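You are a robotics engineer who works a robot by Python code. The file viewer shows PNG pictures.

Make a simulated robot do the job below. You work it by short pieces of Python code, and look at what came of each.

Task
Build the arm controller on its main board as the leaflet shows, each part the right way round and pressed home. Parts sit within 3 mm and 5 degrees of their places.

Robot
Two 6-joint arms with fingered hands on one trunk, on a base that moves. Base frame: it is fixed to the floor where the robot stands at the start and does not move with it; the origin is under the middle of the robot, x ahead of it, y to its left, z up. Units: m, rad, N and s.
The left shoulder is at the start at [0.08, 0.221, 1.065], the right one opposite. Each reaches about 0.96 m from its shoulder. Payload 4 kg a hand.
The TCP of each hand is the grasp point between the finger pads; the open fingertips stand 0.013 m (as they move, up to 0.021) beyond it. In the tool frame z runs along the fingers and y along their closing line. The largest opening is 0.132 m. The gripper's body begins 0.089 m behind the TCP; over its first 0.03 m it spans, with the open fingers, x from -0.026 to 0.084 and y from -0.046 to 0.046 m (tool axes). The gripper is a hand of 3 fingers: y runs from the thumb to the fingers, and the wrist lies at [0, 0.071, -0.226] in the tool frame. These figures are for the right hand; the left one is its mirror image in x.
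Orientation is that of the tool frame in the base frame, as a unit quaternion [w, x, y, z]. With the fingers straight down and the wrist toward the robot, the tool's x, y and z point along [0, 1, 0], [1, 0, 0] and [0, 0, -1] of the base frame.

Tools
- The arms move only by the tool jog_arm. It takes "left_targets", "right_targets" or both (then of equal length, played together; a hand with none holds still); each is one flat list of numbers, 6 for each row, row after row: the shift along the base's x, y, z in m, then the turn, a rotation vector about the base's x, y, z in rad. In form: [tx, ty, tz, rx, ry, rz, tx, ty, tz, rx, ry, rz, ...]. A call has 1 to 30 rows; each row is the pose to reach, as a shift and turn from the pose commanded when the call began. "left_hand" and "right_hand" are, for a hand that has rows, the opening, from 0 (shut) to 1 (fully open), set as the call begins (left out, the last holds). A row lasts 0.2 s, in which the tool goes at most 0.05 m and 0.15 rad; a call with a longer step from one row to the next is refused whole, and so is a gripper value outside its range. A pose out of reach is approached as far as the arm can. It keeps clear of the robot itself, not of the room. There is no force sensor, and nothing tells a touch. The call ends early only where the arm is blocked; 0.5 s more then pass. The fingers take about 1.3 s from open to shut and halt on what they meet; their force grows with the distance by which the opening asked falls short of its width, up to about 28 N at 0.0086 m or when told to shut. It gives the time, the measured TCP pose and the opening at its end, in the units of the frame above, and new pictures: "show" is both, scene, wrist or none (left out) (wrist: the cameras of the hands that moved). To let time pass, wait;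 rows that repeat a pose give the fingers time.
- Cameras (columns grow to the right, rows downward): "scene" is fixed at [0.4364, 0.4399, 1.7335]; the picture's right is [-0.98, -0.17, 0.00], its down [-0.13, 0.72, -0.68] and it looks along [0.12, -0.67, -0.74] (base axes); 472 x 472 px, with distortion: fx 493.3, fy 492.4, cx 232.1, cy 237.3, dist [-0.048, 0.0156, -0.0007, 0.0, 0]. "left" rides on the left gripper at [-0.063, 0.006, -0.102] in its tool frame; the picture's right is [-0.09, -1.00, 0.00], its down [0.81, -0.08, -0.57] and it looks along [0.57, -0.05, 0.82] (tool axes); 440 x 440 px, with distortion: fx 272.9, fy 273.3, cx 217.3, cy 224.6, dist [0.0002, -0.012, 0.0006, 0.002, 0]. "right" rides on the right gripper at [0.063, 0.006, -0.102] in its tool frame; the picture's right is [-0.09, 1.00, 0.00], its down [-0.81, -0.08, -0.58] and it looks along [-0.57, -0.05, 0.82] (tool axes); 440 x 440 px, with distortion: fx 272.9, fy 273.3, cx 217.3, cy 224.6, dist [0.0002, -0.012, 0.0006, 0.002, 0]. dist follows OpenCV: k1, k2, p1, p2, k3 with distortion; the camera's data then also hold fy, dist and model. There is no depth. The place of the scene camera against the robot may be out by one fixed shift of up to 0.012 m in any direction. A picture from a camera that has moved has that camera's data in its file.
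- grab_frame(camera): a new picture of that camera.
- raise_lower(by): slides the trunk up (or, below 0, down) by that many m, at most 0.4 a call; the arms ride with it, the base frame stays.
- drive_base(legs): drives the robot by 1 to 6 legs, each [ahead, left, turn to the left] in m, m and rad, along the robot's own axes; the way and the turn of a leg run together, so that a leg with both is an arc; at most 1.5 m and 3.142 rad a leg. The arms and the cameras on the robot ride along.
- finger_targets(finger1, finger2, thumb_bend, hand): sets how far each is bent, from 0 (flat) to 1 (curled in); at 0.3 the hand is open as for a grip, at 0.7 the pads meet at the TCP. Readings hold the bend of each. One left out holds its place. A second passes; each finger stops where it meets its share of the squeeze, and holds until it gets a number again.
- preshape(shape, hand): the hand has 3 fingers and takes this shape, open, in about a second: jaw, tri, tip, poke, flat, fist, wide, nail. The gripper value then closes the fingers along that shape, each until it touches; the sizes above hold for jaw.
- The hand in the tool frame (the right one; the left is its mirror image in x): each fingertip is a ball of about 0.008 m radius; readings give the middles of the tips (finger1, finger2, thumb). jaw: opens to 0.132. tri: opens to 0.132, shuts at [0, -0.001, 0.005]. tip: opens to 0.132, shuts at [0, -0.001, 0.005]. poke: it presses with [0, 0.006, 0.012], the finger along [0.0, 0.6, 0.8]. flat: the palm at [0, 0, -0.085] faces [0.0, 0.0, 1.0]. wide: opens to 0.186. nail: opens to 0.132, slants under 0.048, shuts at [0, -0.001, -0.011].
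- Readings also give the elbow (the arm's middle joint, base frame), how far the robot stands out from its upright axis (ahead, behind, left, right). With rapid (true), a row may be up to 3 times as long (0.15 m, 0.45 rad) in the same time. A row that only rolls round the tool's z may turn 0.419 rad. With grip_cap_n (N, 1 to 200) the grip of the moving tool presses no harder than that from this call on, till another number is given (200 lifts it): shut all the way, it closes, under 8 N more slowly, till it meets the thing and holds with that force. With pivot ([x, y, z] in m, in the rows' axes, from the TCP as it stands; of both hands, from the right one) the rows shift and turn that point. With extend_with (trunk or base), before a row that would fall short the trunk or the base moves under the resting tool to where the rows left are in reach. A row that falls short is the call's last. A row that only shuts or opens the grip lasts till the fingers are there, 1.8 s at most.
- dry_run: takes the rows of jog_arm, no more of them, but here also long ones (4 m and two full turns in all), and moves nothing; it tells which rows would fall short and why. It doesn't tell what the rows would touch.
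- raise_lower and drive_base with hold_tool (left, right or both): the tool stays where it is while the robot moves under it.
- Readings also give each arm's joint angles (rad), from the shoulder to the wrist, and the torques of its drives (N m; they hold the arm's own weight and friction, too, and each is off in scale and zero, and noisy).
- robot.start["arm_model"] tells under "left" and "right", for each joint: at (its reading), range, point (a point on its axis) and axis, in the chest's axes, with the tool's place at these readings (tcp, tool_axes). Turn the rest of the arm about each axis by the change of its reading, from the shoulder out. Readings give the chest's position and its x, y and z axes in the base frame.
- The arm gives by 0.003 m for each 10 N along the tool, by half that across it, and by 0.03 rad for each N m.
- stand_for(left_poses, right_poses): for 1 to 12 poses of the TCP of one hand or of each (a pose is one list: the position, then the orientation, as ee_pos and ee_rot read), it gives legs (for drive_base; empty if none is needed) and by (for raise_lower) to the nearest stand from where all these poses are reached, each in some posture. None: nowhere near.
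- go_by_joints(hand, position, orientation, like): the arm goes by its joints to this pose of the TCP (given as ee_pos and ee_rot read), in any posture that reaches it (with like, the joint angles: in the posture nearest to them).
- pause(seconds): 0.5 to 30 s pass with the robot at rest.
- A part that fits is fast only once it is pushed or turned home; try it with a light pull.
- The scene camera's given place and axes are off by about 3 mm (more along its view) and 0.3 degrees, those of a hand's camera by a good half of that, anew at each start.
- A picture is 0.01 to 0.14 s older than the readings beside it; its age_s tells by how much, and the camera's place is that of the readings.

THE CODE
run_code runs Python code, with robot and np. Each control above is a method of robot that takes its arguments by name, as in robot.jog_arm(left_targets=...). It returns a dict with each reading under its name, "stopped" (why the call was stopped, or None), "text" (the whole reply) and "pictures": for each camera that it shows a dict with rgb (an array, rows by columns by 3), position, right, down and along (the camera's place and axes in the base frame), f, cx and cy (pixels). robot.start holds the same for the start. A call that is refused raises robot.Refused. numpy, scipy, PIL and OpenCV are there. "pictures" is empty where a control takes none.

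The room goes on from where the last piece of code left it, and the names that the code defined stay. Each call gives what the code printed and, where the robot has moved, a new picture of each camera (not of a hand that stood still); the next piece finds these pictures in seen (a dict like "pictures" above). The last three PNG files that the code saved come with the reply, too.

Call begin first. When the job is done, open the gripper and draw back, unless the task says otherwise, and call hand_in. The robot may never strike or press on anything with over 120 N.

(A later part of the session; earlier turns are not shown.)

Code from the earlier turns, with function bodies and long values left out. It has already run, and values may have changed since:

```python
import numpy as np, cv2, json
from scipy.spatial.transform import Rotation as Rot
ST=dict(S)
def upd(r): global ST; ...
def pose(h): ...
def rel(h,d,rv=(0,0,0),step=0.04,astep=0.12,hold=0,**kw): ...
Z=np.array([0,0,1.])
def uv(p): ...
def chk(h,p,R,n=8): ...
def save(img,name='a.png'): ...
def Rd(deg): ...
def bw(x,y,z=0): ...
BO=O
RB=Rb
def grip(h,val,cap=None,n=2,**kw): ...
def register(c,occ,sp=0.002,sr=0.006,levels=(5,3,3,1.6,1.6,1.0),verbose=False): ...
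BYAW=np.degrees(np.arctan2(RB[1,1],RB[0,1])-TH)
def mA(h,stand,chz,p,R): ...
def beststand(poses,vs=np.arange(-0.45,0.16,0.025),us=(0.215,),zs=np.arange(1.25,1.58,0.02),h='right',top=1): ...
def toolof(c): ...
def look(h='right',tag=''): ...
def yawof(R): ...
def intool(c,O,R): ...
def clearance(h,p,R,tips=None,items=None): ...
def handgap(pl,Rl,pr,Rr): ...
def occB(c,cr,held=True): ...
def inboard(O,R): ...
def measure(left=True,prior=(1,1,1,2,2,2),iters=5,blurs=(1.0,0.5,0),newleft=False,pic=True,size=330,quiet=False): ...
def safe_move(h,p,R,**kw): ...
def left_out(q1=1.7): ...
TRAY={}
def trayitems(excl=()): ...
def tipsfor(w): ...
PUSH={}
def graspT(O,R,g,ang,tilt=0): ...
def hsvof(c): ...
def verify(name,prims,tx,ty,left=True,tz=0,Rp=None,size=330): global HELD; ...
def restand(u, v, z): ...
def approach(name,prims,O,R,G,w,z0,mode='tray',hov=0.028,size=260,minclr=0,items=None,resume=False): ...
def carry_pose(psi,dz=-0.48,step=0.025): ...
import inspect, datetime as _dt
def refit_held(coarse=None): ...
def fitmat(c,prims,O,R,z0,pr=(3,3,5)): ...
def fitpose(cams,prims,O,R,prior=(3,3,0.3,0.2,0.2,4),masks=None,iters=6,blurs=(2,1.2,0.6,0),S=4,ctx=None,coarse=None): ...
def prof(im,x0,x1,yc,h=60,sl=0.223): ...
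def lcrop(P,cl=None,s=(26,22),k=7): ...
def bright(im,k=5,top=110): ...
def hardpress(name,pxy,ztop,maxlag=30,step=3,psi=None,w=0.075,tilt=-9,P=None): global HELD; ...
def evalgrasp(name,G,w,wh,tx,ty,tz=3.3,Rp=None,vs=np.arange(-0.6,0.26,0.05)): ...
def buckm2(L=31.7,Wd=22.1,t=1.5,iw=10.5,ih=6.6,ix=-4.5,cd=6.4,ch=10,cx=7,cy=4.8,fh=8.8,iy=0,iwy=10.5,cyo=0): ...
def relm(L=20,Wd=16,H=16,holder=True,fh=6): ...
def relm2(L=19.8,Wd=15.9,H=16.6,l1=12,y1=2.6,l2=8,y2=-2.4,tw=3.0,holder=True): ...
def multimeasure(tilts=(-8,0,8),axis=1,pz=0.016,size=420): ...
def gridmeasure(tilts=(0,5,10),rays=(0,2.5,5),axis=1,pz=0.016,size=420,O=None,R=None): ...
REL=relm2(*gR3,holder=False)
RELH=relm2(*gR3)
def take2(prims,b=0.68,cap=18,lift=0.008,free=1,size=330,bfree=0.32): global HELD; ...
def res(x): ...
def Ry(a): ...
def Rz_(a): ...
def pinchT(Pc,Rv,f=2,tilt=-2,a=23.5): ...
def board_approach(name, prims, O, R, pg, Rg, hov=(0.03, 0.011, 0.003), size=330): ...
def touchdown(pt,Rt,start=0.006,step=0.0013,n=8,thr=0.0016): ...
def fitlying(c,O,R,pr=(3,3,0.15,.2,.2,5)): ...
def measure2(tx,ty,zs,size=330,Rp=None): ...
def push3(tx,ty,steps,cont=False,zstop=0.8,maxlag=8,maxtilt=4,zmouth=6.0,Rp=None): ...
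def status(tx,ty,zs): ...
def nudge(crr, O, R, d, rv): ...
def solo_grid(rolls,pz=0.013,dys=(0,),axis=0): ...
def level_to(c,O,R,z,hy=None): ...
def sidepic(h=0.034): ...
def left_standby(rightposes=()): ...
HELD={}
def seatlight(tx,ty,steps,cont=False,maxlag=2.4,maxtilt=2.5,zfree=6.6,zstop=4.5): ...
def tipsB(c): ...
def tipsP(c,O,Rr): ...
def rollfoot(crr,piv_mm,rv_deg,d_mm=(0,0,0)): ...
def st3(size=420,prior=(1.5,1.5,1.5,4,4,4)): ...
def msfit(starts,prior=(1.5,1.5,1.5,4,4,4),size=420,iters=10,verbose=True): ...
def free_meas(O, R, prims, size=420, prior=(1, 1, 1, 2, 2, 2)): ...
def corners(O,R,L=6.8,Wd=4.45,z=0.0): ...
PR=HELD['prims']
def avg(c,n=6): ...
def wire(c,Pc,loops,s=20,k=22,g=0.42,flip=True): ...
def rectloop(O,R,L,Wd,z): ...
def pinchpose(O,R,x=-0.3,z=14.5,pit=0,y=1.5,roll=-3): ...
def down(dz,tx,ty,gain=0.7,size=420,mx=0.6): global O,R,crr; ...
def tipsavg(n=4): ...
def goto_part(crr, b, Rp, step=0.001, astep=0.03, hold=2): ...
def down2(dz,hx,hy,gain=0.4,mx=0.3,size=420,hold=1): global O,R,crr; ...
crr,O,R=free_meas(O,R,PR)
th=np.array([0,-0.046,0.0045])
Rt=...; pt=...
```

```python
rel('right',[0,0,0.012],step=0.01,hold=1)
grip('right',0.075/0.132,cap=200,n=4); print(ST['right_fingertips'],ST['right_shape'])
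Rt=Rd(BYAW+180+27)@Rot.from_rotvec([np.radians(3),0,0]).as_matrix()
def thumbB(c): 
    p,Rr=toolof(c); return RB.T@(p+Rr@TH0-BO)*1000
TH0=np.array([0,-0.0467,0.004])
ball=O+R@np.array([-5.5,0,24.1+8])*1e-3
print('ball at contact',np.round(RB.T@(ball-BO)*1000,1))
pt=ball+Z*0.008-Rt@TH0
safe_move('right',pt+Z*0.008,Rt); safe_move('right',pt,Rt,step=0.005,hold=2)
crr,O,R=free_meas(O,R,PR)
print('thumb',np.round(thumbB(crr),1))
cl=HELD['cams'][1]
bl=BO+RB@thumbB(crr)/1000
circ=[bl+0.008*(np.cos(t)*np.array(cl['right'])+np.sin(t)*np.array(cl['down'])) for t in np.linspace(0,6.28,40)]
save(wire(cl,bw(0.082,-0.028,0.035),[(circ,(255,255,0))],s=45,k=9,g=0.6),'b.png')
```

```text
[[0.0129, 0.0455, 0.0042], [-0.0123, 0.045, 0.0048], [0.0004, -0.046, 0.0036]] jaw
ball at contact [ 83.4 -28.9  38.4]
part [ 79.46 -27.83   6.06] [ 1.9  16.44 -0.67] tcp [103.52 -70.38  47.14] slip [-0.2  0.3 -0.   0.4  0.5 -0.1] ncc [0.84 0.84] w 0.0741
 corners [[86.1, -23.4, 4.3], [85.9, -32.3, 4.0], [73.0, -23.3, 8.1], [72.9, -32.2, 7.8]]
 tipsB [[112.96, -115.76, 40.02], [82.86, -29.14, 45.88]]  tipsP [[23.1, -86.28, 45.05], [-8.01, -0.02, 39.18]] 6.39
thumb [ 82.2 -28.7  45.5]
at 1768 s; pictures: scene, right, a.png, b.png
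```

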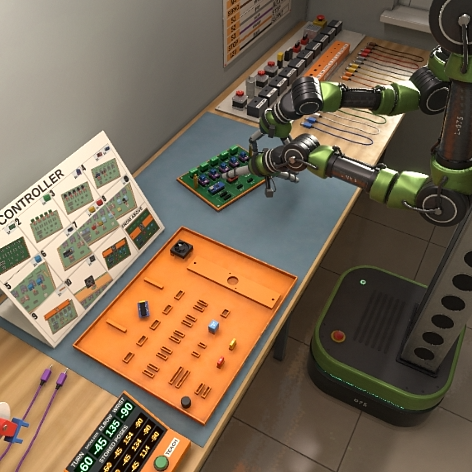

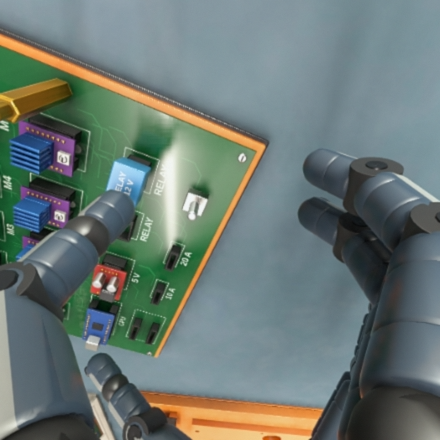

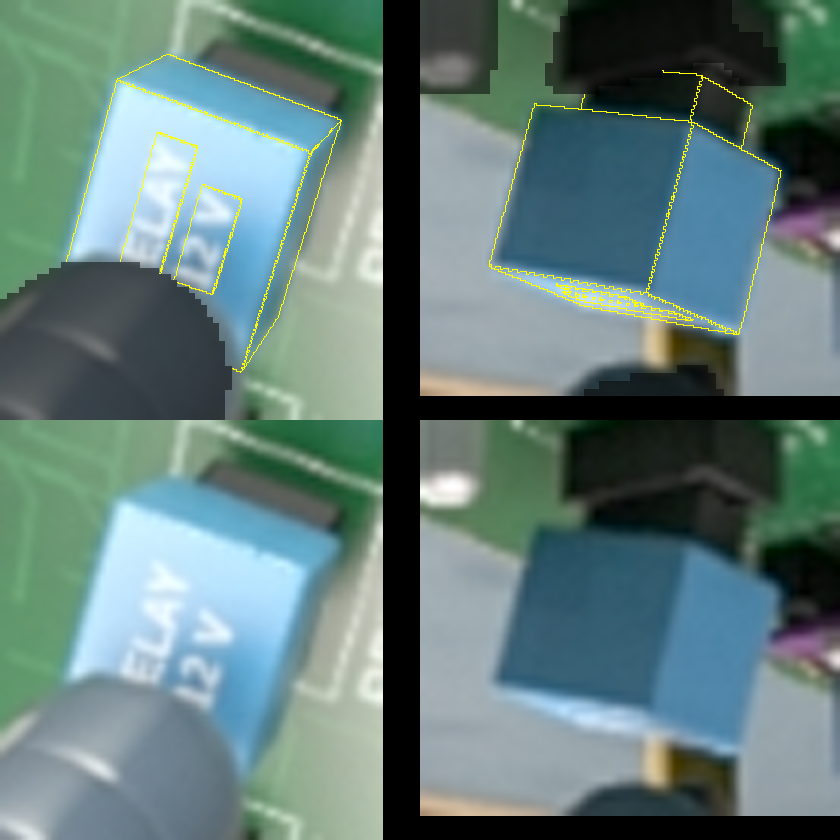

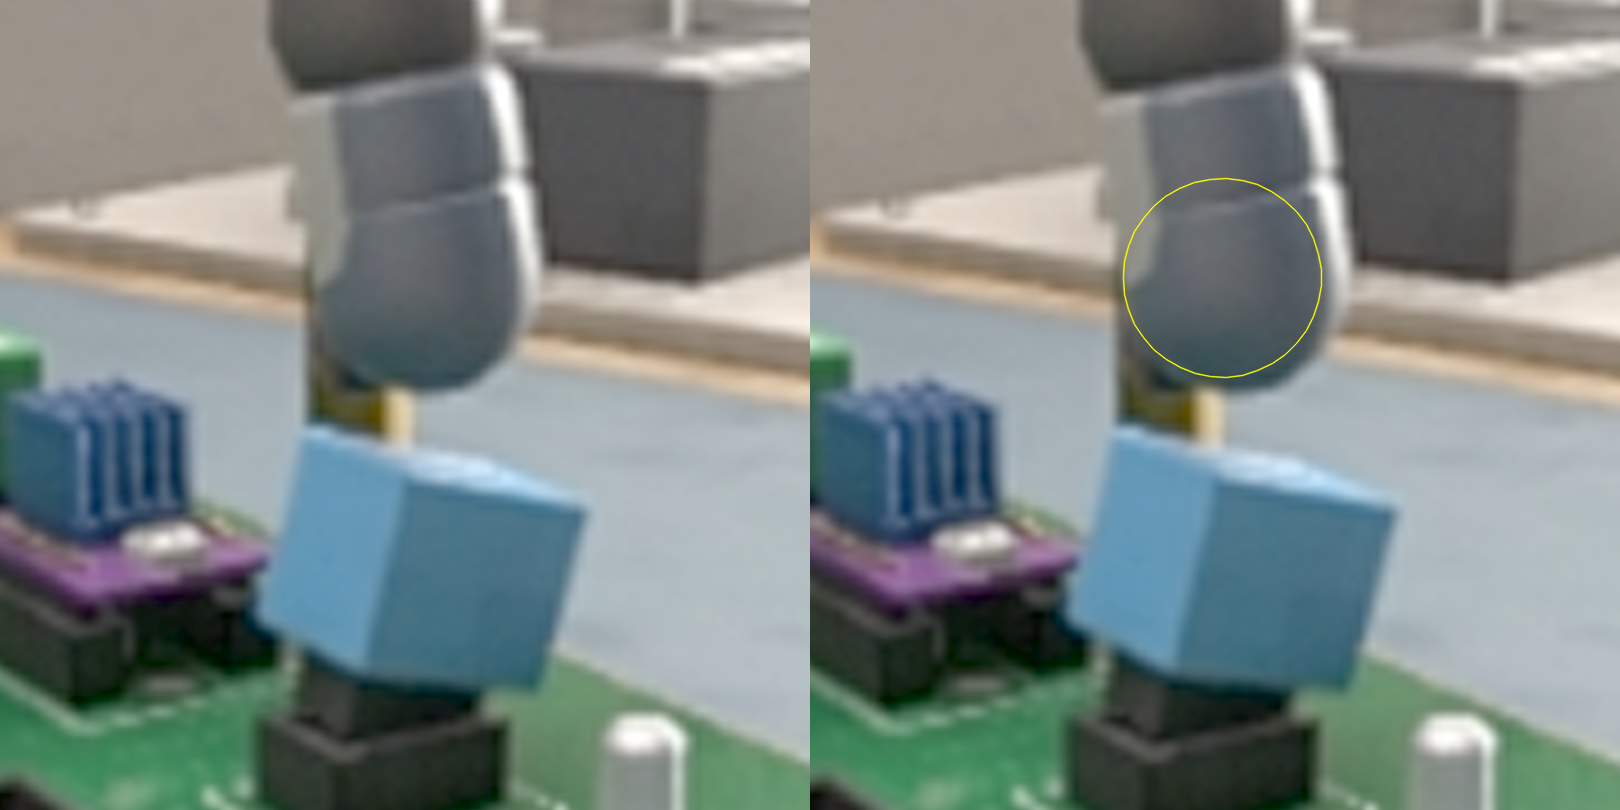

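```python
def tstep(d,size=420,hold=1,prior=(1,1,1.5,5,5,2)):
    global crr,O,R
    r=rel('right',RB@np.array(d)*1e-3,step=0.002,hold=hold); PUSH['cmd']+=d[2]
    cr=look('right'); crr,n1=register(cr,occB(cr,cr),levels=(5,3,3,1.6,1.6)); HELD['o'],HELD['r']=intool(crr,O,R)
    crr,O,R=measure(True,prior=prior,iters=10,blurs=(2,1.5,1,0.5,0),size=size,quiet=True)
    b,a=inboard(O,R); tb=thumbB(crr); PUSH['lag']=tb[2]-PUSH['cmd']
    print('part',np.round(b,2),np.round(a,1),'thumb',np.round(tb,1),'in part',np.round(R.T@(BO+RB@tb/1000-O)*1000,1),'lag %.1f'%PUSH['lag'],ST['right_joint torques'][1:4:2],np.round(np.array(ST['right_fingertips'][2])*1000,1),r['stopped'] or '')
    return b,a,tb
tb=thumbB(crr); PUSH['cmd']=tb[2]
b,a,tb=tstep([84.5-tb[0],-28.7-tb[1],-4.5],hold=2)
b,a,tb=tstep([0,0,-2.2])
b,a,tb=tstep([-0.7,0.1,-1.3])
```

```text
part [ 79.47 -27.9    6.05] [ 1.8 16.5 -0.7] thumb [ 85.  -28.7  41.6] in part [-4.7  0.3 35.7] lag 0.6 [9.16, 6.03] [  0.4 -46.    3.6] 
part [ 79.62 -28.02   5.66] [-2.7 11.6 -1.6] thumb [ 84.1 -28.4  40.4] in part [-2.6 -2.  34.9] lag 1.6 [7.53, 4.86] [  0. -48.   4.] 
part [ 79.61 -27.97   5.61] [-3.1 10.4 -1.9] thumb [ 83.5 -27.9  40.6] in part [-2.5 -1.8 35.1] lag 3.1 [6.31, 4.3] [  0.9 -47.6   4.1]
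at 1771 s; pictures: scene, right, a.png
```

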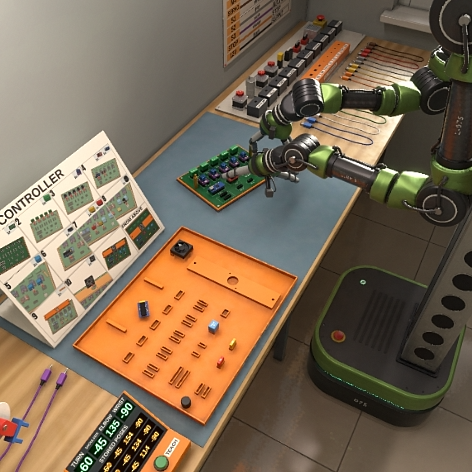

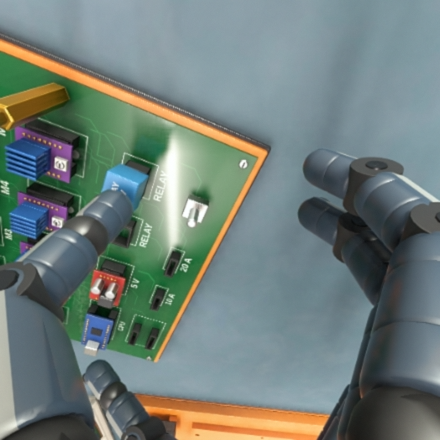

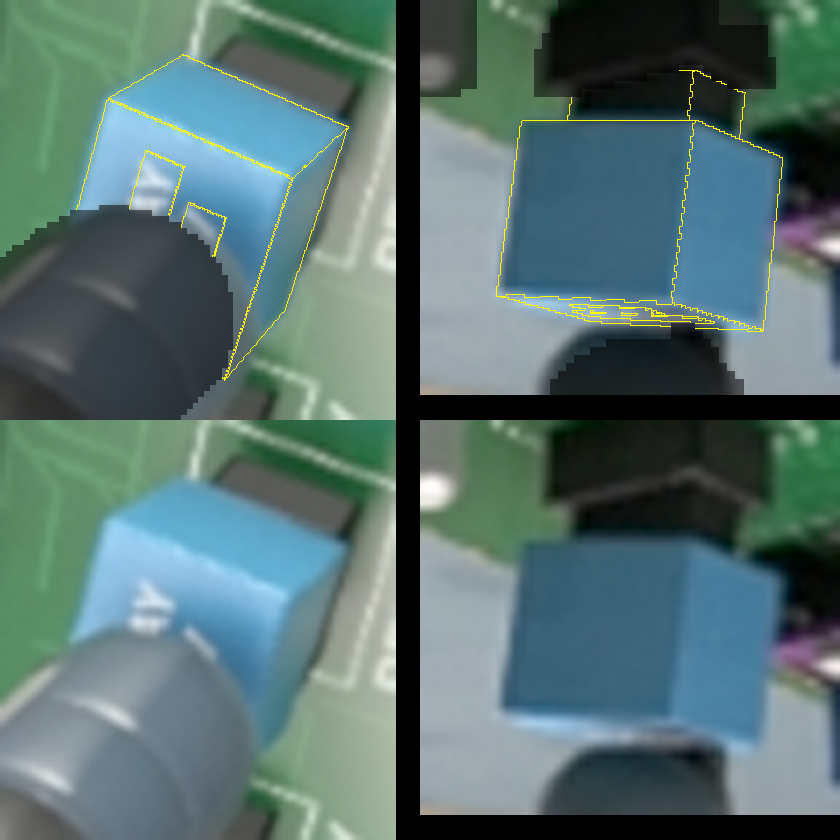

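```python
cl=avg(HELD['cams'][1],5); p,Rr=toolof(crr); tp=np.array([0.0003,-0.0477,0.004])
bl=p+Rr@tp
circ=[bl+0.009*(np.cos(t)*np.array(cl['right'])+np.sin(t)*np.array(cl['down'])) for t in np.linspace(0,6.28,40)]
loops=[(circ,(255,255,0))]
for yy,col in ((-4,(255,0,0)),(-8,(0,255,255))):
    loops.append(([p+Rr@(tp+np.array([xx,yy,zz])*1e-3) for xx,zz in ((-4,11),(4,11),(4,0),(-4,0))],col))
save(wire(cl,bw(0.082,-0.028,0.033),loops,s=25,k=16,g=0.6),'b.png')
```

```text
at 1771 s; pictures: b.png
```

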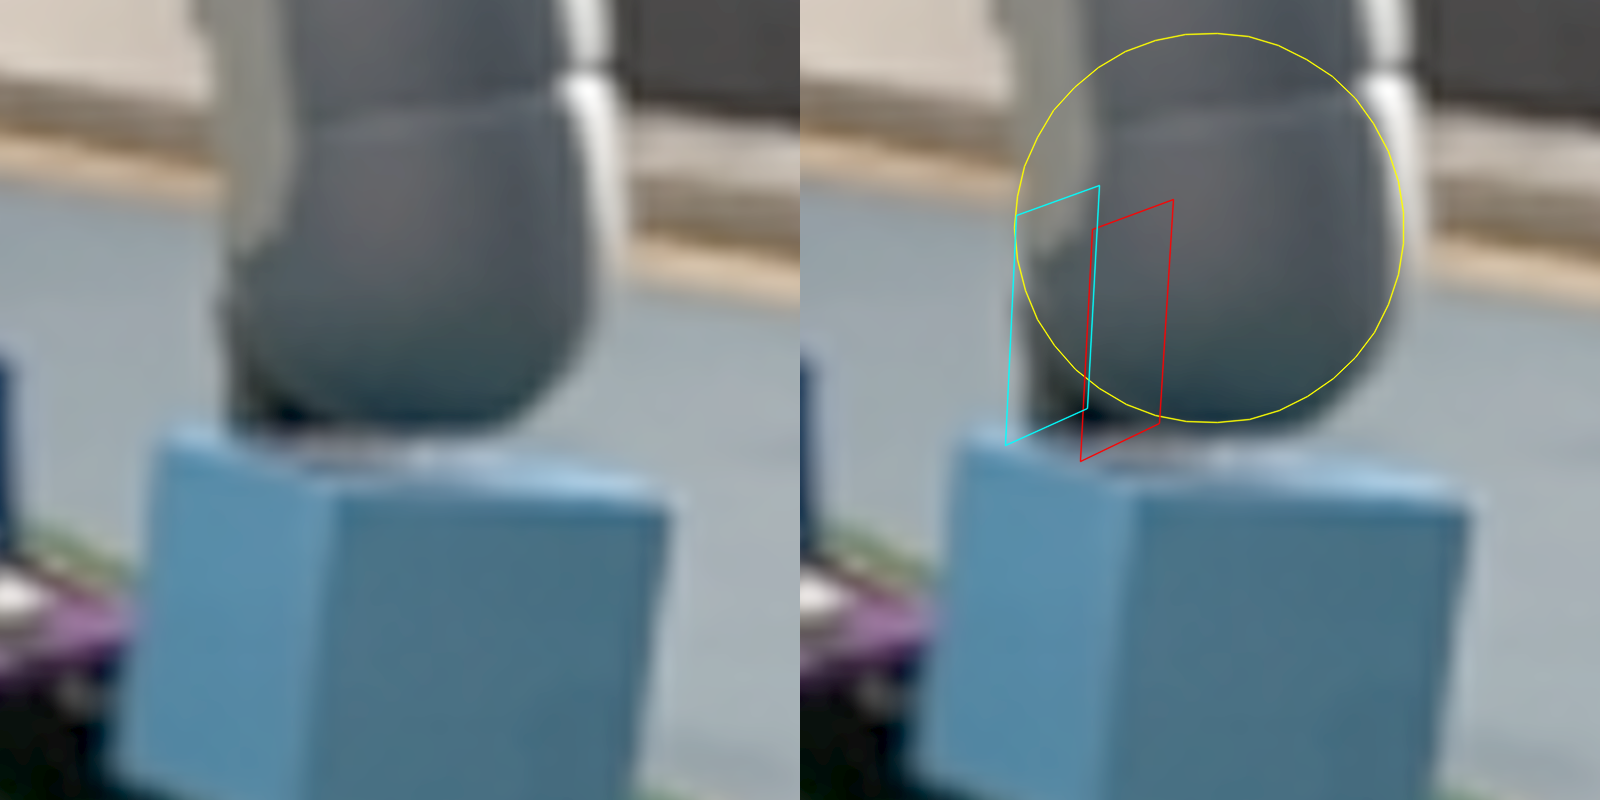

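```python
TH0=np.array([0,-0.0467-0.008,0.004+0.0103])   # middle of the thumb nail's edge
tb=thumbB(crr); PUSH['cmd']=tb[2]-PUSH['lag']
b,a,tb=tstep([0,0,6.5],hold=2)
tgt=RB.T@(O+R@np.array([-1.5,0.0,24.1])*1e-3-BO)*1000; print(np.round(tgt,1))
b,a,tb=tstep([tgt[0]-tb[0],-28.2-tb[1],0],hold=3)
```

```text
part [ 79.54 -28.02   5.67] [-1.  12.9 -1.1] thumb [ 79.8 -21.3  34.2] in part [-6.2  6.2 27.9] lag -0.1 [8.8, 6.55] [  0.4 -44.9   3.3] 
[ 83.5 -27.6  29.5]
part [ 79.54 -28.06   5.71] [-0.9 13.1 -0.9] thumb [ 82.8 -27.7  34.3] in part [-3.3 -0.1 28.6] lag 0.1 [8.76, 5.72] [  0.4 -44.9   3.3]
at 1774 s; pictures: scene, right, a.png
```

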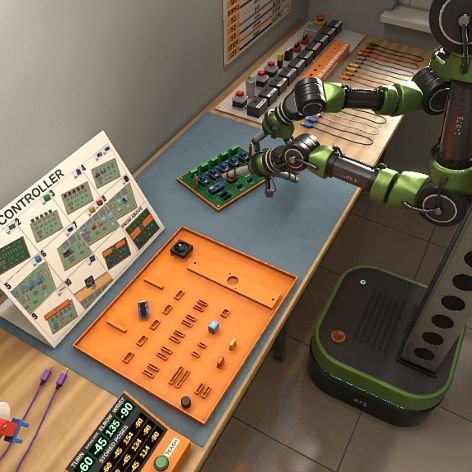

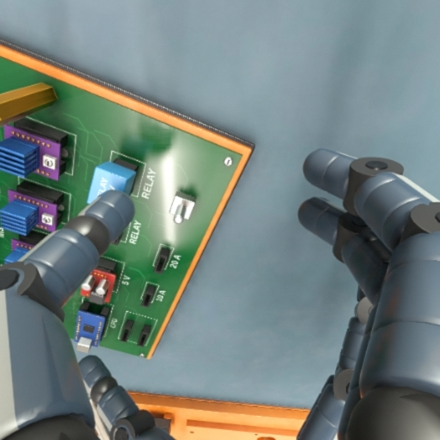

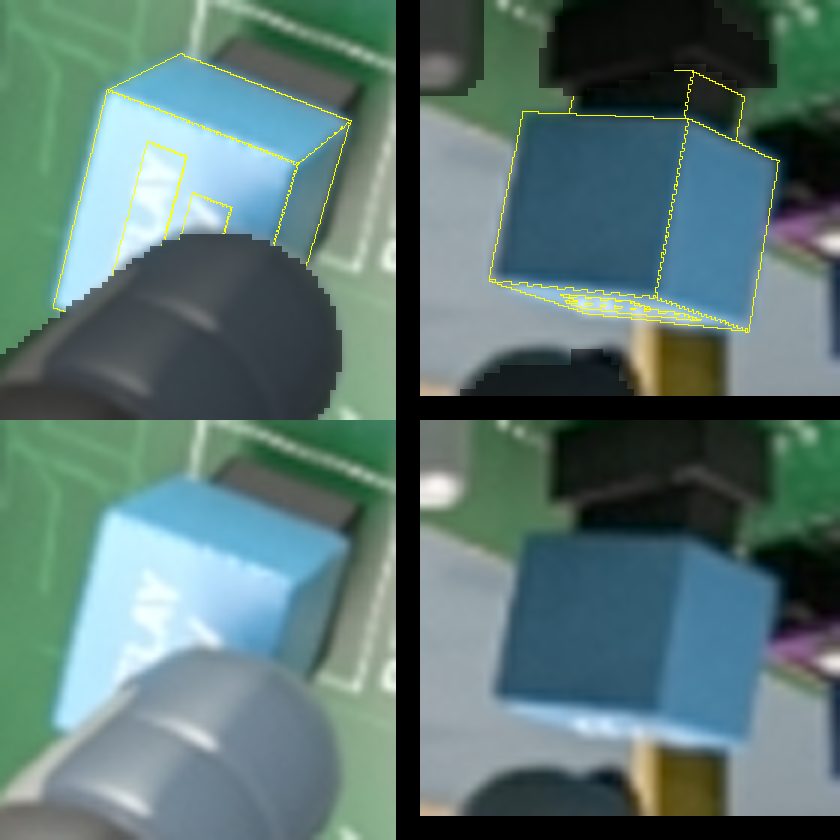

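```python
b,a,tb=tstep([0.6,-0.4,-4.8])
b,a,tb=tstep([-1.5,0,-1.2])
if a[1]>3 and abs(a[0])<5: b,a,tb=tstep([-1.5,0,-0.8])
```

```text
part [ 79.48 -28.09   5.77] [-0.9 12.9 -0.9] thumb [ 83.5 -28.1  30.2] in part [-1.6 -0.4 24.8] lag 0.8 [7.61, 5.34] [  0.4 -44.9   3.3] 
part [ 79.4  -28.09   5.66] [-0.7 10.1 -1. ] thumb [ 82.4 -28.3  30. ] in part [-1.3 -0.5 24.5] lag 1.8 [7.85, 4.58] [  0.4 -44.9   3.3] 
part [ 79.57 -27.94   5.62] [-0.2  6.2 -1.2] thumb [ 80.8 -28.1  29.9] in part [-1.4 -0.2 24.3] lag 2.5 [7.29, 4.5] [  0.4 -44.9   3.3]
at 1776 s; pictures: scene, right, a.png
```

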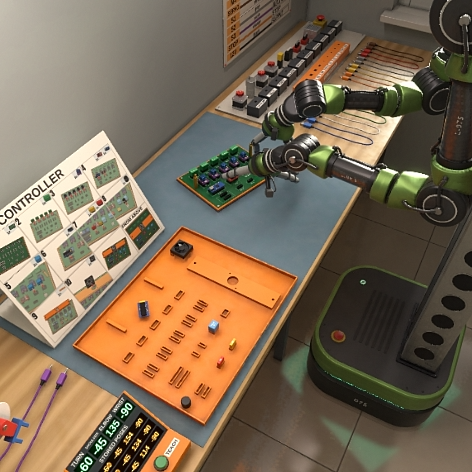

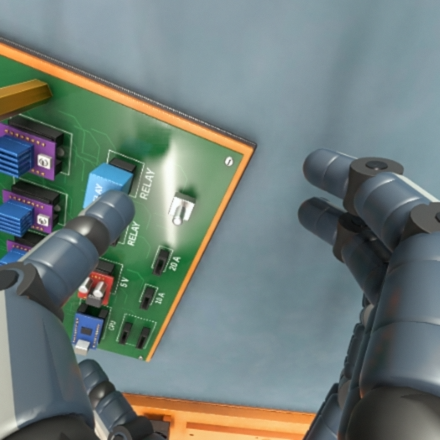

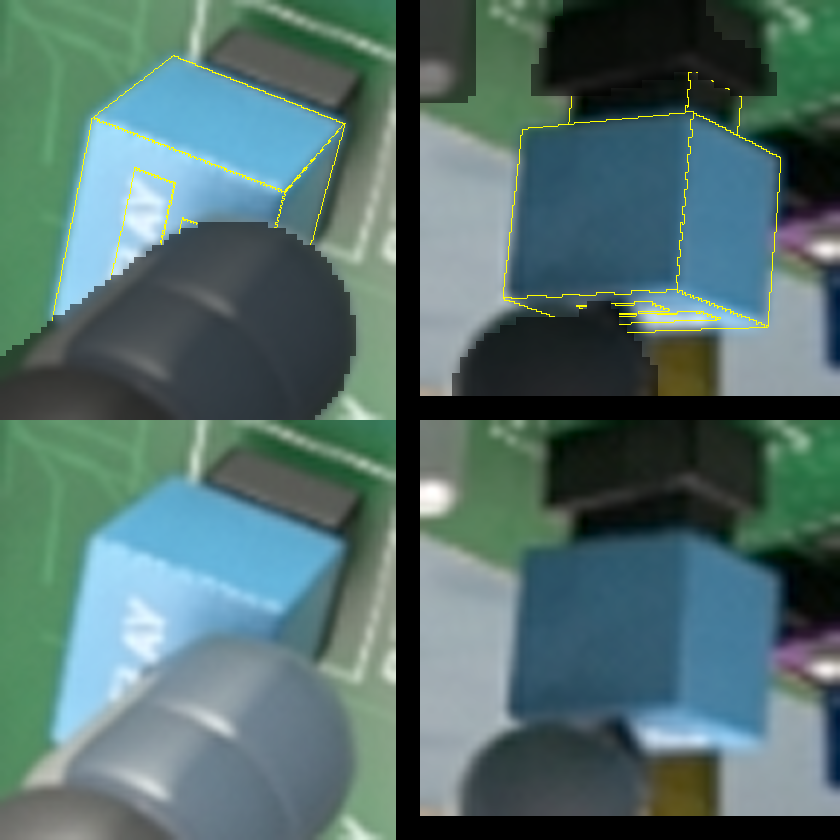

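```python
def tpress(n,dz=1.5,maxlag=10,zstop=0.8,h=24,a0=(0,0)):
    b,a=inboard(O,R)
    for k in range(n):
        dx=np.clip(-np.radians(a[1]-a0[1])*h*0.7,-1.6,1.6); dy=np.clip(np.radians(a[0]-a0[0])*h*0.7,-1.2,1.2)
        b,a,tb=tstep([dx,dy,-dz])
        if b[2]<zstop or PUSH['lag']>maxlag or np.abs(a[:2]).max()>8: break
    return b,a
b,a=tpress(1,dz=0.8)
b,a=tpress(5,dz=1.6,maxlag=9)
```

```text
part [ 79.76 -27.92   5.58] [-0.1  1.7 -1.3] thumb [ 79.4 -28.4  29.6] in part [-1.  -0.6 24. ] lag 2.9 [7.71, 4.49] [  0.2 -47.2   4.9] 
part [ 79.72 -28.02   4.58] [-0.8 -0.8 -1.8] thumb [ 78.3 -28.1  28.5] in part [-1.1 -0.5 23.9] lag 3.5 [5.8, 4.07] [  0.7 -48.2   4.3] 
part [ 79.71 -27.95   4.52] [ 0.3 -0.5 -1.5] thumb [ 78.2 -28.1  28.3] in part [-1.3 -0.1 23.8] lag 4.9 [6.61, 3.8] [  0.6 -46.    3.8] 
part [ 79.81 -27.8    4.18] [ 3.9  0.9 -1.8] thumb [ 78.4 -28.5  28.1] in part [-1.8  0.8 23.9] lag 6.3 [6.14, 3.1] [ -0.5 -45.7   3.9] 
part [ 79.7  -28.06   3.49] [-3.1 -2.1 -1.3] thumb [ 78.  -27.5  27.5] in part [-0.9 -0.8 24.1] lag 7.3 [4.78, 2.26] [  1.  -47.7   4.2] 
part [ 79.69 -28.24   3.27] [-5.4 -3.3 -0.9] thumb [ 78.  -27.6  27.5] in part [-0.3 -1.6 24.2] lag 8.8 [4.66, 2.28] [ -0.2 -48.4   3.9]
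at 1781 s; pictures: scene, right, a.png
```

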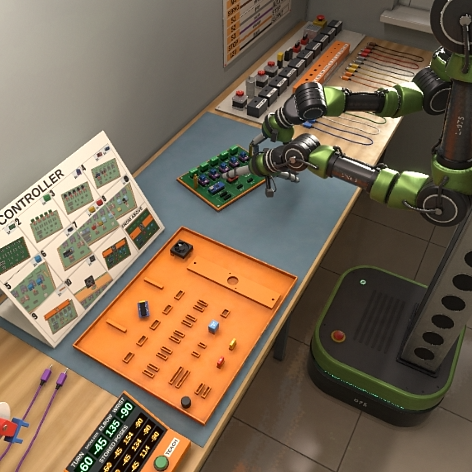

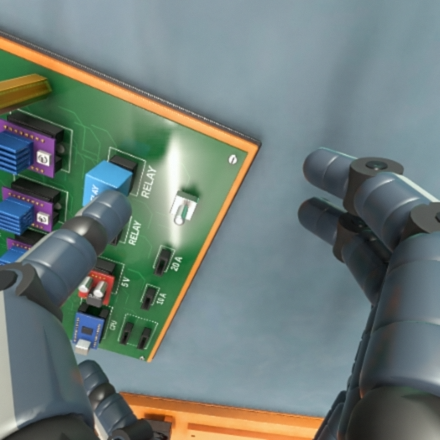

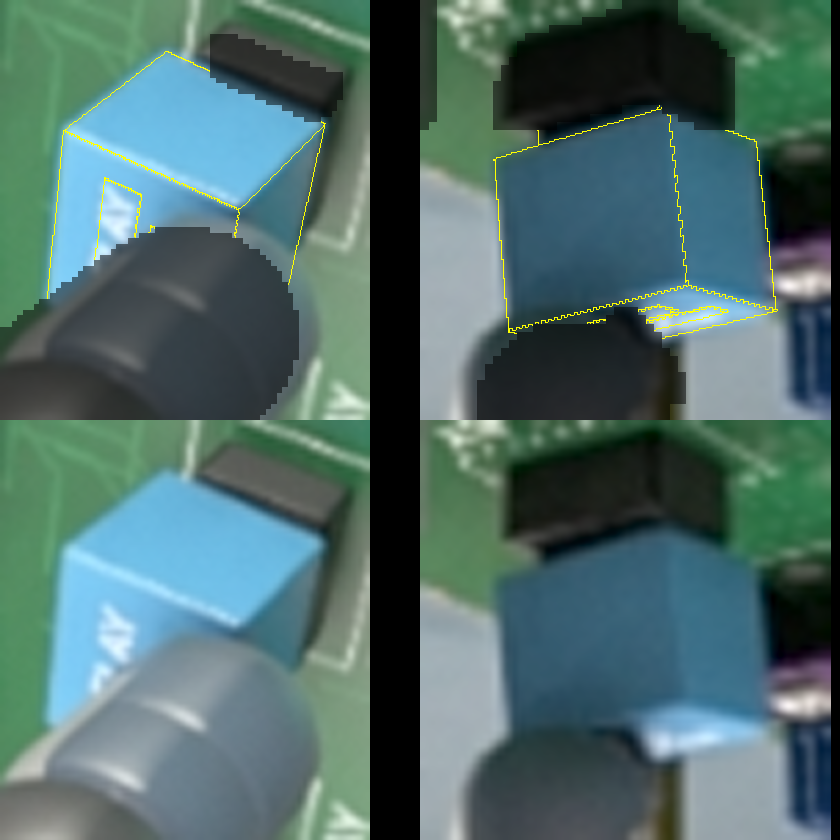

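```python
b,a=tpress(1,dz=0.0,maxlag=12)
b,a=tpress(4,dz=1.3,maxlag=12.5)
```

```text
part [ 81.11 -30.3    3.05] [-11.9  -7.6  -5.4] thumb [ 78.6 -28.9  24.8] in part [ 0.4 -3.2 21.7] lag 6.2 [5.52, 3.37] [  0.3 -46.6   3.6] 
part [ 81.71 -30.43   3.28] [-12.   -8.3  -5.8] thumb [ 79.  -29.3  24.5] in part [ 0.5 -3.5 21.1] lag 7.2 [3.88, 2.66] [ -0.1 -47.7   4.5]
at 1782 s; pictures: scene, a.png
```

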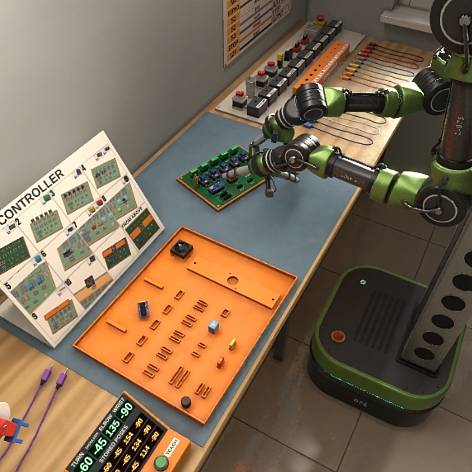

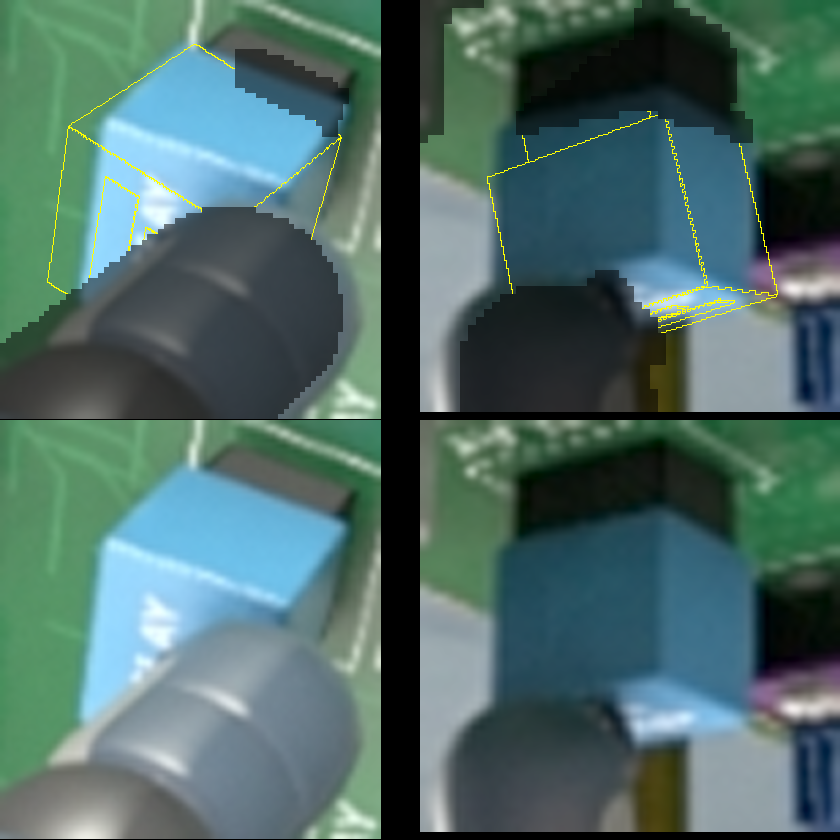

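```python
crr,O,R=msfit([((80,-28,0.4),(0,0,0))])
for k in range(2): b,a,tb=tstep([0,0,-2.0])
rel('right',[0,0,(PUSH['lag']+14)*1e-3],step=0.004,hold=2)
b,a=verify('R2',PR,80,-28,tz=0.3,size=420)
```

```text
[7.32 4.2 ] [ 79.47 -27.75   0.8 ] [ 1.82  1.03 -0.36]
part [ 79.46 -27.73   0.85] [ 2.   1.1 -0.6] thumb [ 79.4 -29.8  24.5] in part [-0.5 -1.3 23.7] lag 9.2 [2.59, 1.48] [ -0.2 -47.7   4.3] 
part [ 79.44 -27.85   0.73] [ 1.5  1.2 -0.5] thumb [ 79.2 -29.6  24. ] in part [-0.7 -1.1 23.3] lag 10.7 [1.37, 0.54] [ -0.2 -47.7   4.3] 
R2 seat [ 79.54 -27.93   0.66] [0.99 0.64 0.06] ncc [0.85 0.85]
at 1785 s; pictures: scene, right, a.png
```

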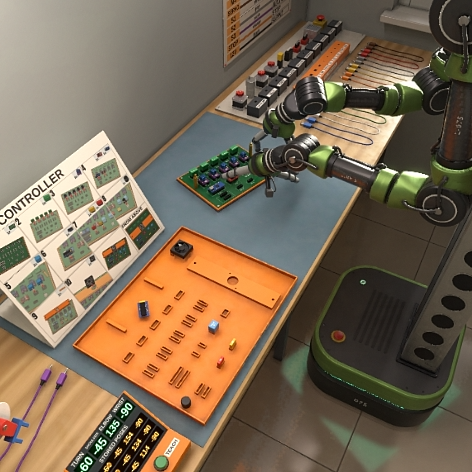

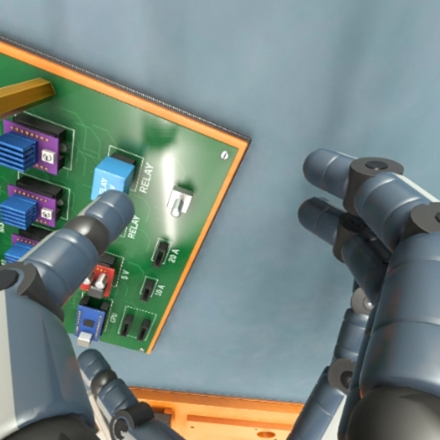

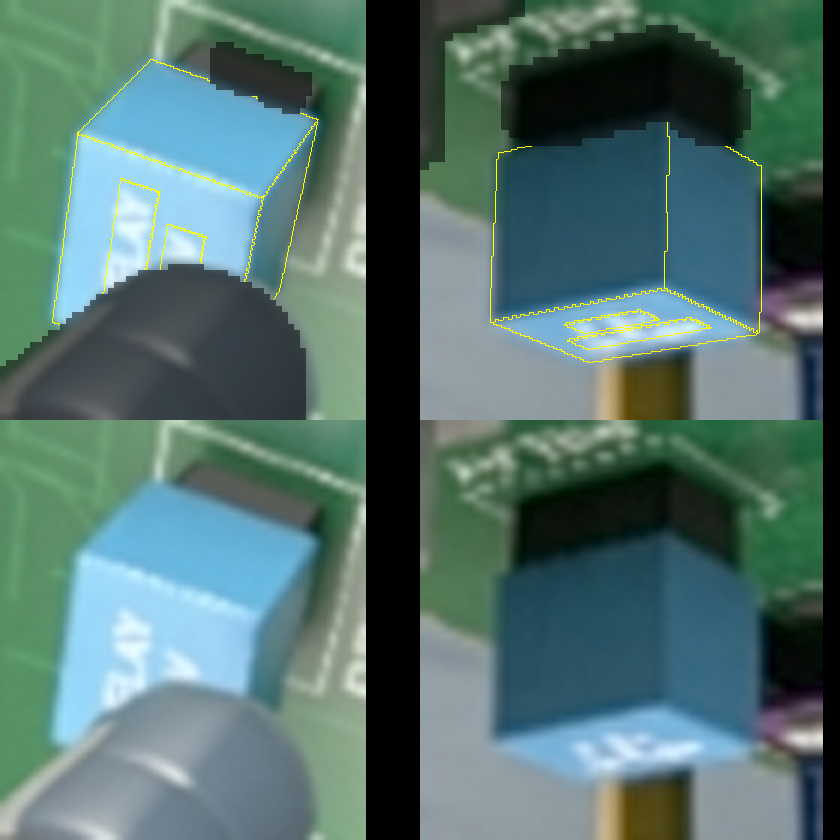

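```python
print({k:(np.round(uv(v[1]),4),round(yawof(v[2]),1)) for k,v in TRAY.items()})
```

```text
{'oled': (array([0.7446, 0.0837, 0.7859]), np.float64(41.2)), 'knob': (array([0.5408, 0.2243, 0.7855]), np.float64(2.2)), 'tray': (array([0.6471, 0.0324, 0.7845]), np.float64(-2.1)), 'bridge': (array([ 0.606 , -0.087 ,  0.7845]), np.float64(-2.0)), 'fan': (array([ 0.765 , -0.112 ,  0.7845]), np.float64(-2.0)), 'R1': (array([0.5782, 0.0513, 0.7817]), np.float64(-1.8)), 'F1': (array([0.5235, 0.117 , 0.7845]), np.float64(-2.0)), 'F2': (array([0.5215, 0.068 , 0.7845]), np.float64(-2.0))}
at 1785 s; pictures: none, as the robot has not moved
```

```python
pr_,O_,R_=TRAY['R1']
print([ (p['name'],round(p['z0']*1000,1),round(p['z1']*1000,1),np.round(np.ptp(p['poly'],axis=0)*1000,1).tolist()) for p in pr_])
tp_open=np.array([[0.012,0.071,0.006],[-0.012,0.021,0.005],[0,-0.0225,0.004]]); tp_cl=np.array([[0.012,0.071,0.006],[-0.012,0.013,0.0065],[0,-0.014,0.005]])
for z in (15,16,17,18):
  for pit in (0,-10):
    pg,Rg=pinchpose(O_,R_,x=-4,z=z,pit=pit,y=1.5)
    o_,r_=Rg.T@(O_-pg),Rg.T@R_; out=[]
    for th_,zz in ((9,5.7),):
        Rw=RB@Ry(th_); Rt=Rw@r_.T; pt=bw(0.040,-0.028,zz/1e3)-Rt@o_
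        out.append((clearance('right',pt,Rt,tips=tp_open),clearance('right',pt-Z*0.004,Rt,tips=tp_cl),[round(mA('right',(0.211,v),1.42,pt,Rt),2) for v in (-0.55,-0.5,-0.45)]))
    print(z,pit,clearance('right',pg,Rg,tips=tp_open,items=trayitems(['R1'])),clearance('right',pg,Rg,tips=tp_cl,items=trayitems(['R1'])),out)
pg,Rg=pinchpose(O_,R_,x=-4,z=17,pit=-10,y=1.5)
print(beststand([(pg,Rg),(pg+Z*0.1,Rg)],top=6))
```

```text
[('bluebody', 7.5, 24.1, [19.8, 15.9]), ('hold', 0.0, 7.5, [18.4, 13.7])]
15 0 (1.4, 'tray:floor', 13) (0.9, 'tray:floor', 13) [((1.7, 'D4:pcb', 14), (2.4, 'fix:pcb', 4), [0.5, 0.38, 0.25])]
15 -10 (0.3, 'tray:floor', 13) (0.4, 'tray:floor', 13) [((0.8, 'D4:pot', 14), (3.1, 'fix:sR1', 5), [0.51, 0.4, 0.29])]
16 0 (2.4, 'tray:floor', 13) (1.9, 'tray:floor', 13) [((1.9, 'D4:pot', 14), (3.4, 'fix:pcb', 4), [0.5, 0.38, 0.25])]
16 -10 (1.3, 'tray:floor', 13) (1.4, 'tray:floor', 13) [((1.0, 'D4:pot', 14), (3.9, 'fix:sR1', 5), [0.51, 0.4, 0.29])]
17 0 (3.4, 'tray:floor', 13) (2.9, 'tray:floor', 13) [((2.3, 'D4:pot', 14), (4.4, 'fix:pcb', 4), [0.5, 0.38, 0.25])]
17 -10 (2.3, 'tray:floor', 13) (2.4, 'tray:floor', 13) [((1.5, 'D4:pot', 14), (4.7, 'fix:sR1', 5), [0.51, 0.4, 0.29])]
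18 0 (4.4, 'tray:floor', 13) (3.9, 'tray:floor', 13) [((2.8, 'D4:pot', 14), (5.3, 'fix:pcb', 4), [0.5, 0.38, 0.25])]
18 -10 (3.3, 'tray:floor', 13) (3.4, 'tray:floor', 13) [((2.1, 'D4:pot', 14), (5.6, 'fix:sR1', 5), [0.51, 0.4, 0.29])]
[array([ 0.564,  0.215, -0.15 ,  1.49 ]), array([ 0.557,  0.215, -0.125,  1.51 ]), array([ 0.554,  0.215, -0.175,  1.47 ]), array([ 0.553,  0.215, -0.225,  1.41 ]), array([ 0.552,  0.215, -0.2  ,  1.43 ]), array([ 0.551,  0.215, -0.1  ,  1.53 ])]
at 1785 s; pictures: none, as the robot has not moved
```

```python
p,R=pose('right'); safe_move('right',np.r_[p[:2],0.90],R)
left_out()
carry_pose(190,dz=-0.50)
restand(0.213,-0.15,1.49)
print(pose('right')[0],ST['chest position'],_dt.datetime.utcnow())
```

```text
Traceback (most recent call last):
  File "code329", line 4, in <module>
    carry_pose(190,dz=-0.50)
    ~~~~~~~~~~^^^^^^^^^^^^^^
  File "code107", line 8, in carry_pose
    safe_move('right',W(b[0]+0.47,b[1]-0.13,ST['chest position'][2]+dz),R,step=step,astep=0.08)
    ~~~~~~~~~^^^^^^^^^^^^^^^^^^^^^^^^^^^^^^^^^^^^^^^^^^^^^^^^^^^^^^^^^^^^^^^^^^^^^^^^^^^^^^^^^^
  File "code63", line 4, in safe_move
    if m<0.0 and not(q is not None and margin(h,q)>0.02 and m>-0.01): raise RuntimeError('unreachable %s %s %s'%(h,m,q))
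                                                                      ^^^^^^^^^^^^^^^^^^^^^^^^^^^^^^^^^^^^^^^^^^^^^^^^^^
RuntimeError: unreachable right -0.08 [-0.24 -0.03  0.    2.03 -0.03 -1.4  -3.08]
at 1794 s; pictures: scene, right, left
```

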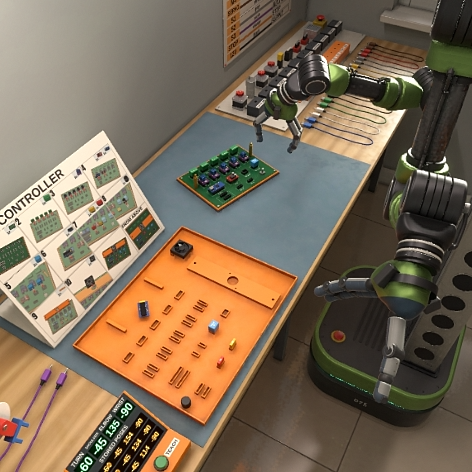

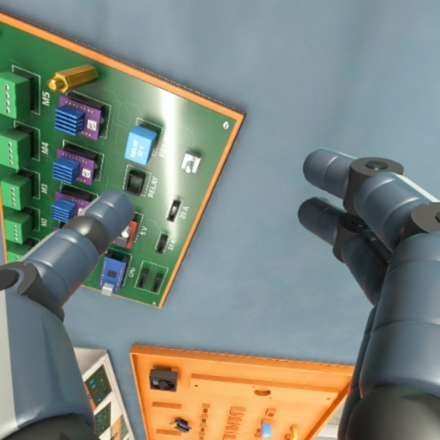

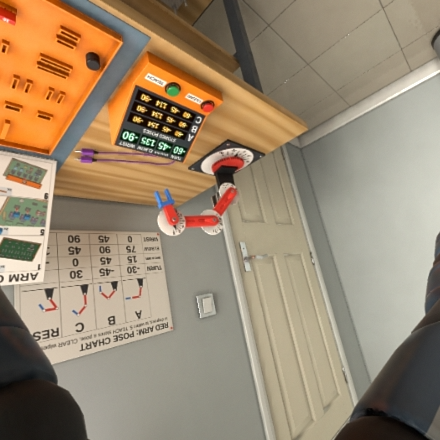

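```python
carry_pose(165,dz=-0.50)
restand(0.213,-0.15,1.49)
GR4=((1.5,3.55,16.2),-66.5,-3)
pr_,O_,R_=TRAY['R1']
print(np.round([R_.T@(graspT(O_,R_,*GR4)[0]+graspT(O_,R_,*GR4)[1]@t-O_)*1000 for t in tp_cl],1))
e=approach('R1',RELH,O_,R_,GR4,0.03,0.7817,size=330)
```

```text
base (array([ 0.2157, -0.1466]), -0.329)
[[ 41.  -57.2  18.4]
 [ -4.1 -13.7  14.9]
 [ -3.9  15.9  15. ]]
hover shift [-0.7 -1.9  0.5] -0.1 fine [ 0.2 -0.9  0.5  0.   0.   0.2]
clr (3.0, 'tray:floor', 13)
grasp err (tool) [0.14 0.73 2.99] at [0.5784 0.0496 0.7815] -2.5 fine [ 0.2 -0.7 -0.2  0.   0.  -0.7]
grasp err (tool) [ 0.07 -0.04 -0.65] at [0.578  0.0495 0.7819] -2.5 fine [ 0.2 -0.9  0.2  0.   0.   0.7]
at 1808 s; pictures: scene, right, left, a.png
```

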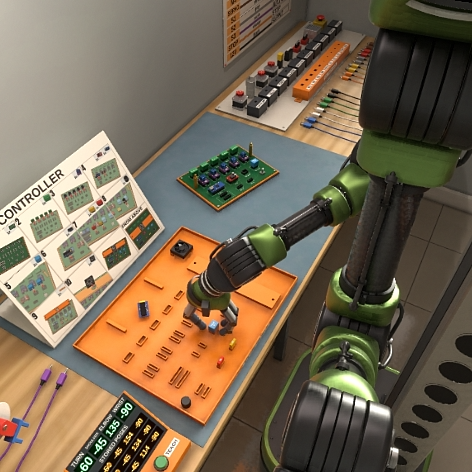

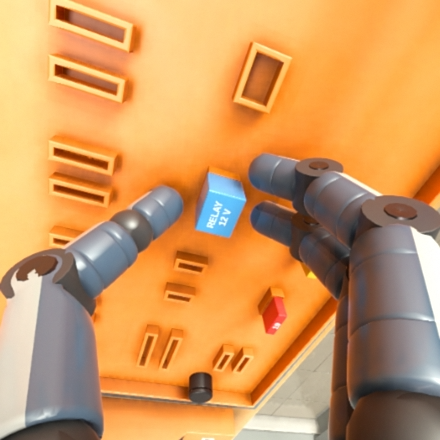

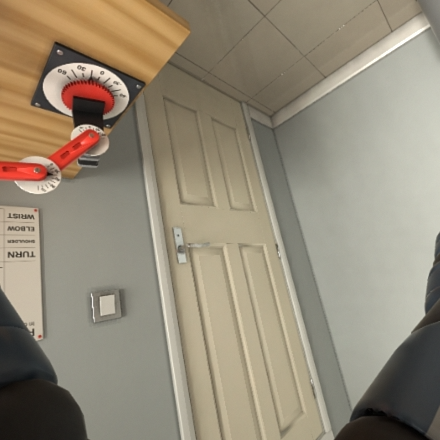

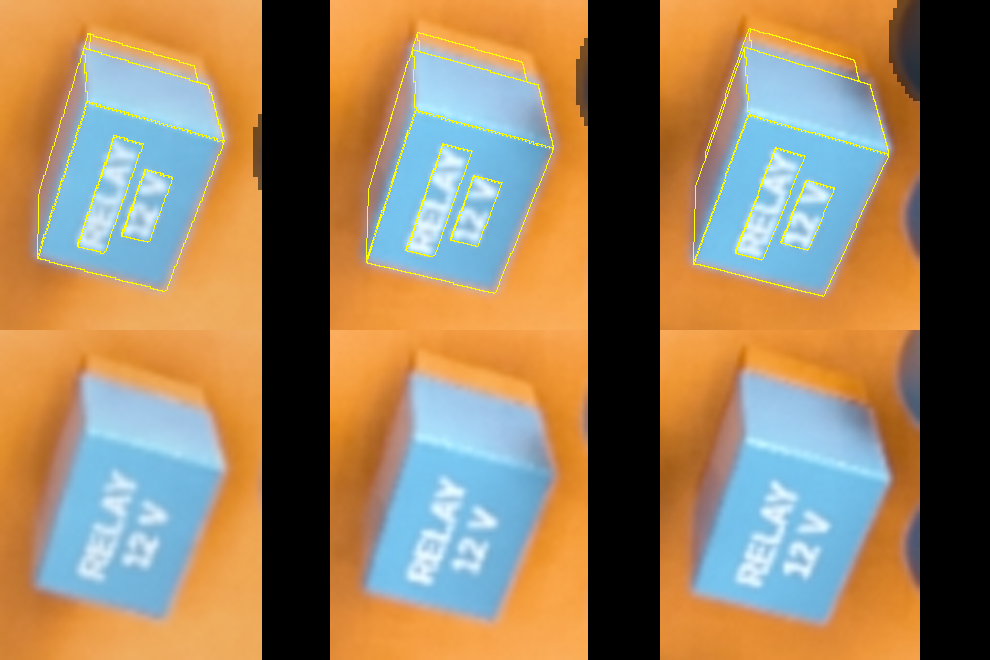

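```python
take2(REL,b=0.677,cap=18,lift=0.014)
print(np.round([HELD['r'].T@(np.array(t)-HELD['o'])*1000 for t in ST['right_fingertips']],1))
```

```text
[[0.0123, 0.0707, 0.0059], [-0.0129, 0.0129, 0.0049], [0.0003, -0.0132, 0.0032]] [0.32, 0.67, 0.65]
[[0.0123, 0.0707, 0.0059], [-0.0129, 0.0129, 0.0049], [0.0003, -0.0132, 0.0032]] before o [-2.81  1.21 20.16] after o [-3.51  3.11 21.84] rot [-6.51  0.26  1.62]
after wait [-0.5  0.3 -0.8 -0.   1.3  1.2] [[0.0123, 0.0707, 0.0059], [-0.0129, 0.0129, 0.0049], [0.0003, -0.0132, 0.0032]]
[[ 43.5 -55.2  11. ]
 [ -3.6 -13.6  17. ]
 [ -2.5  15.4  20.8]]
at 1815 s; pictures: scene, right, a.png
```

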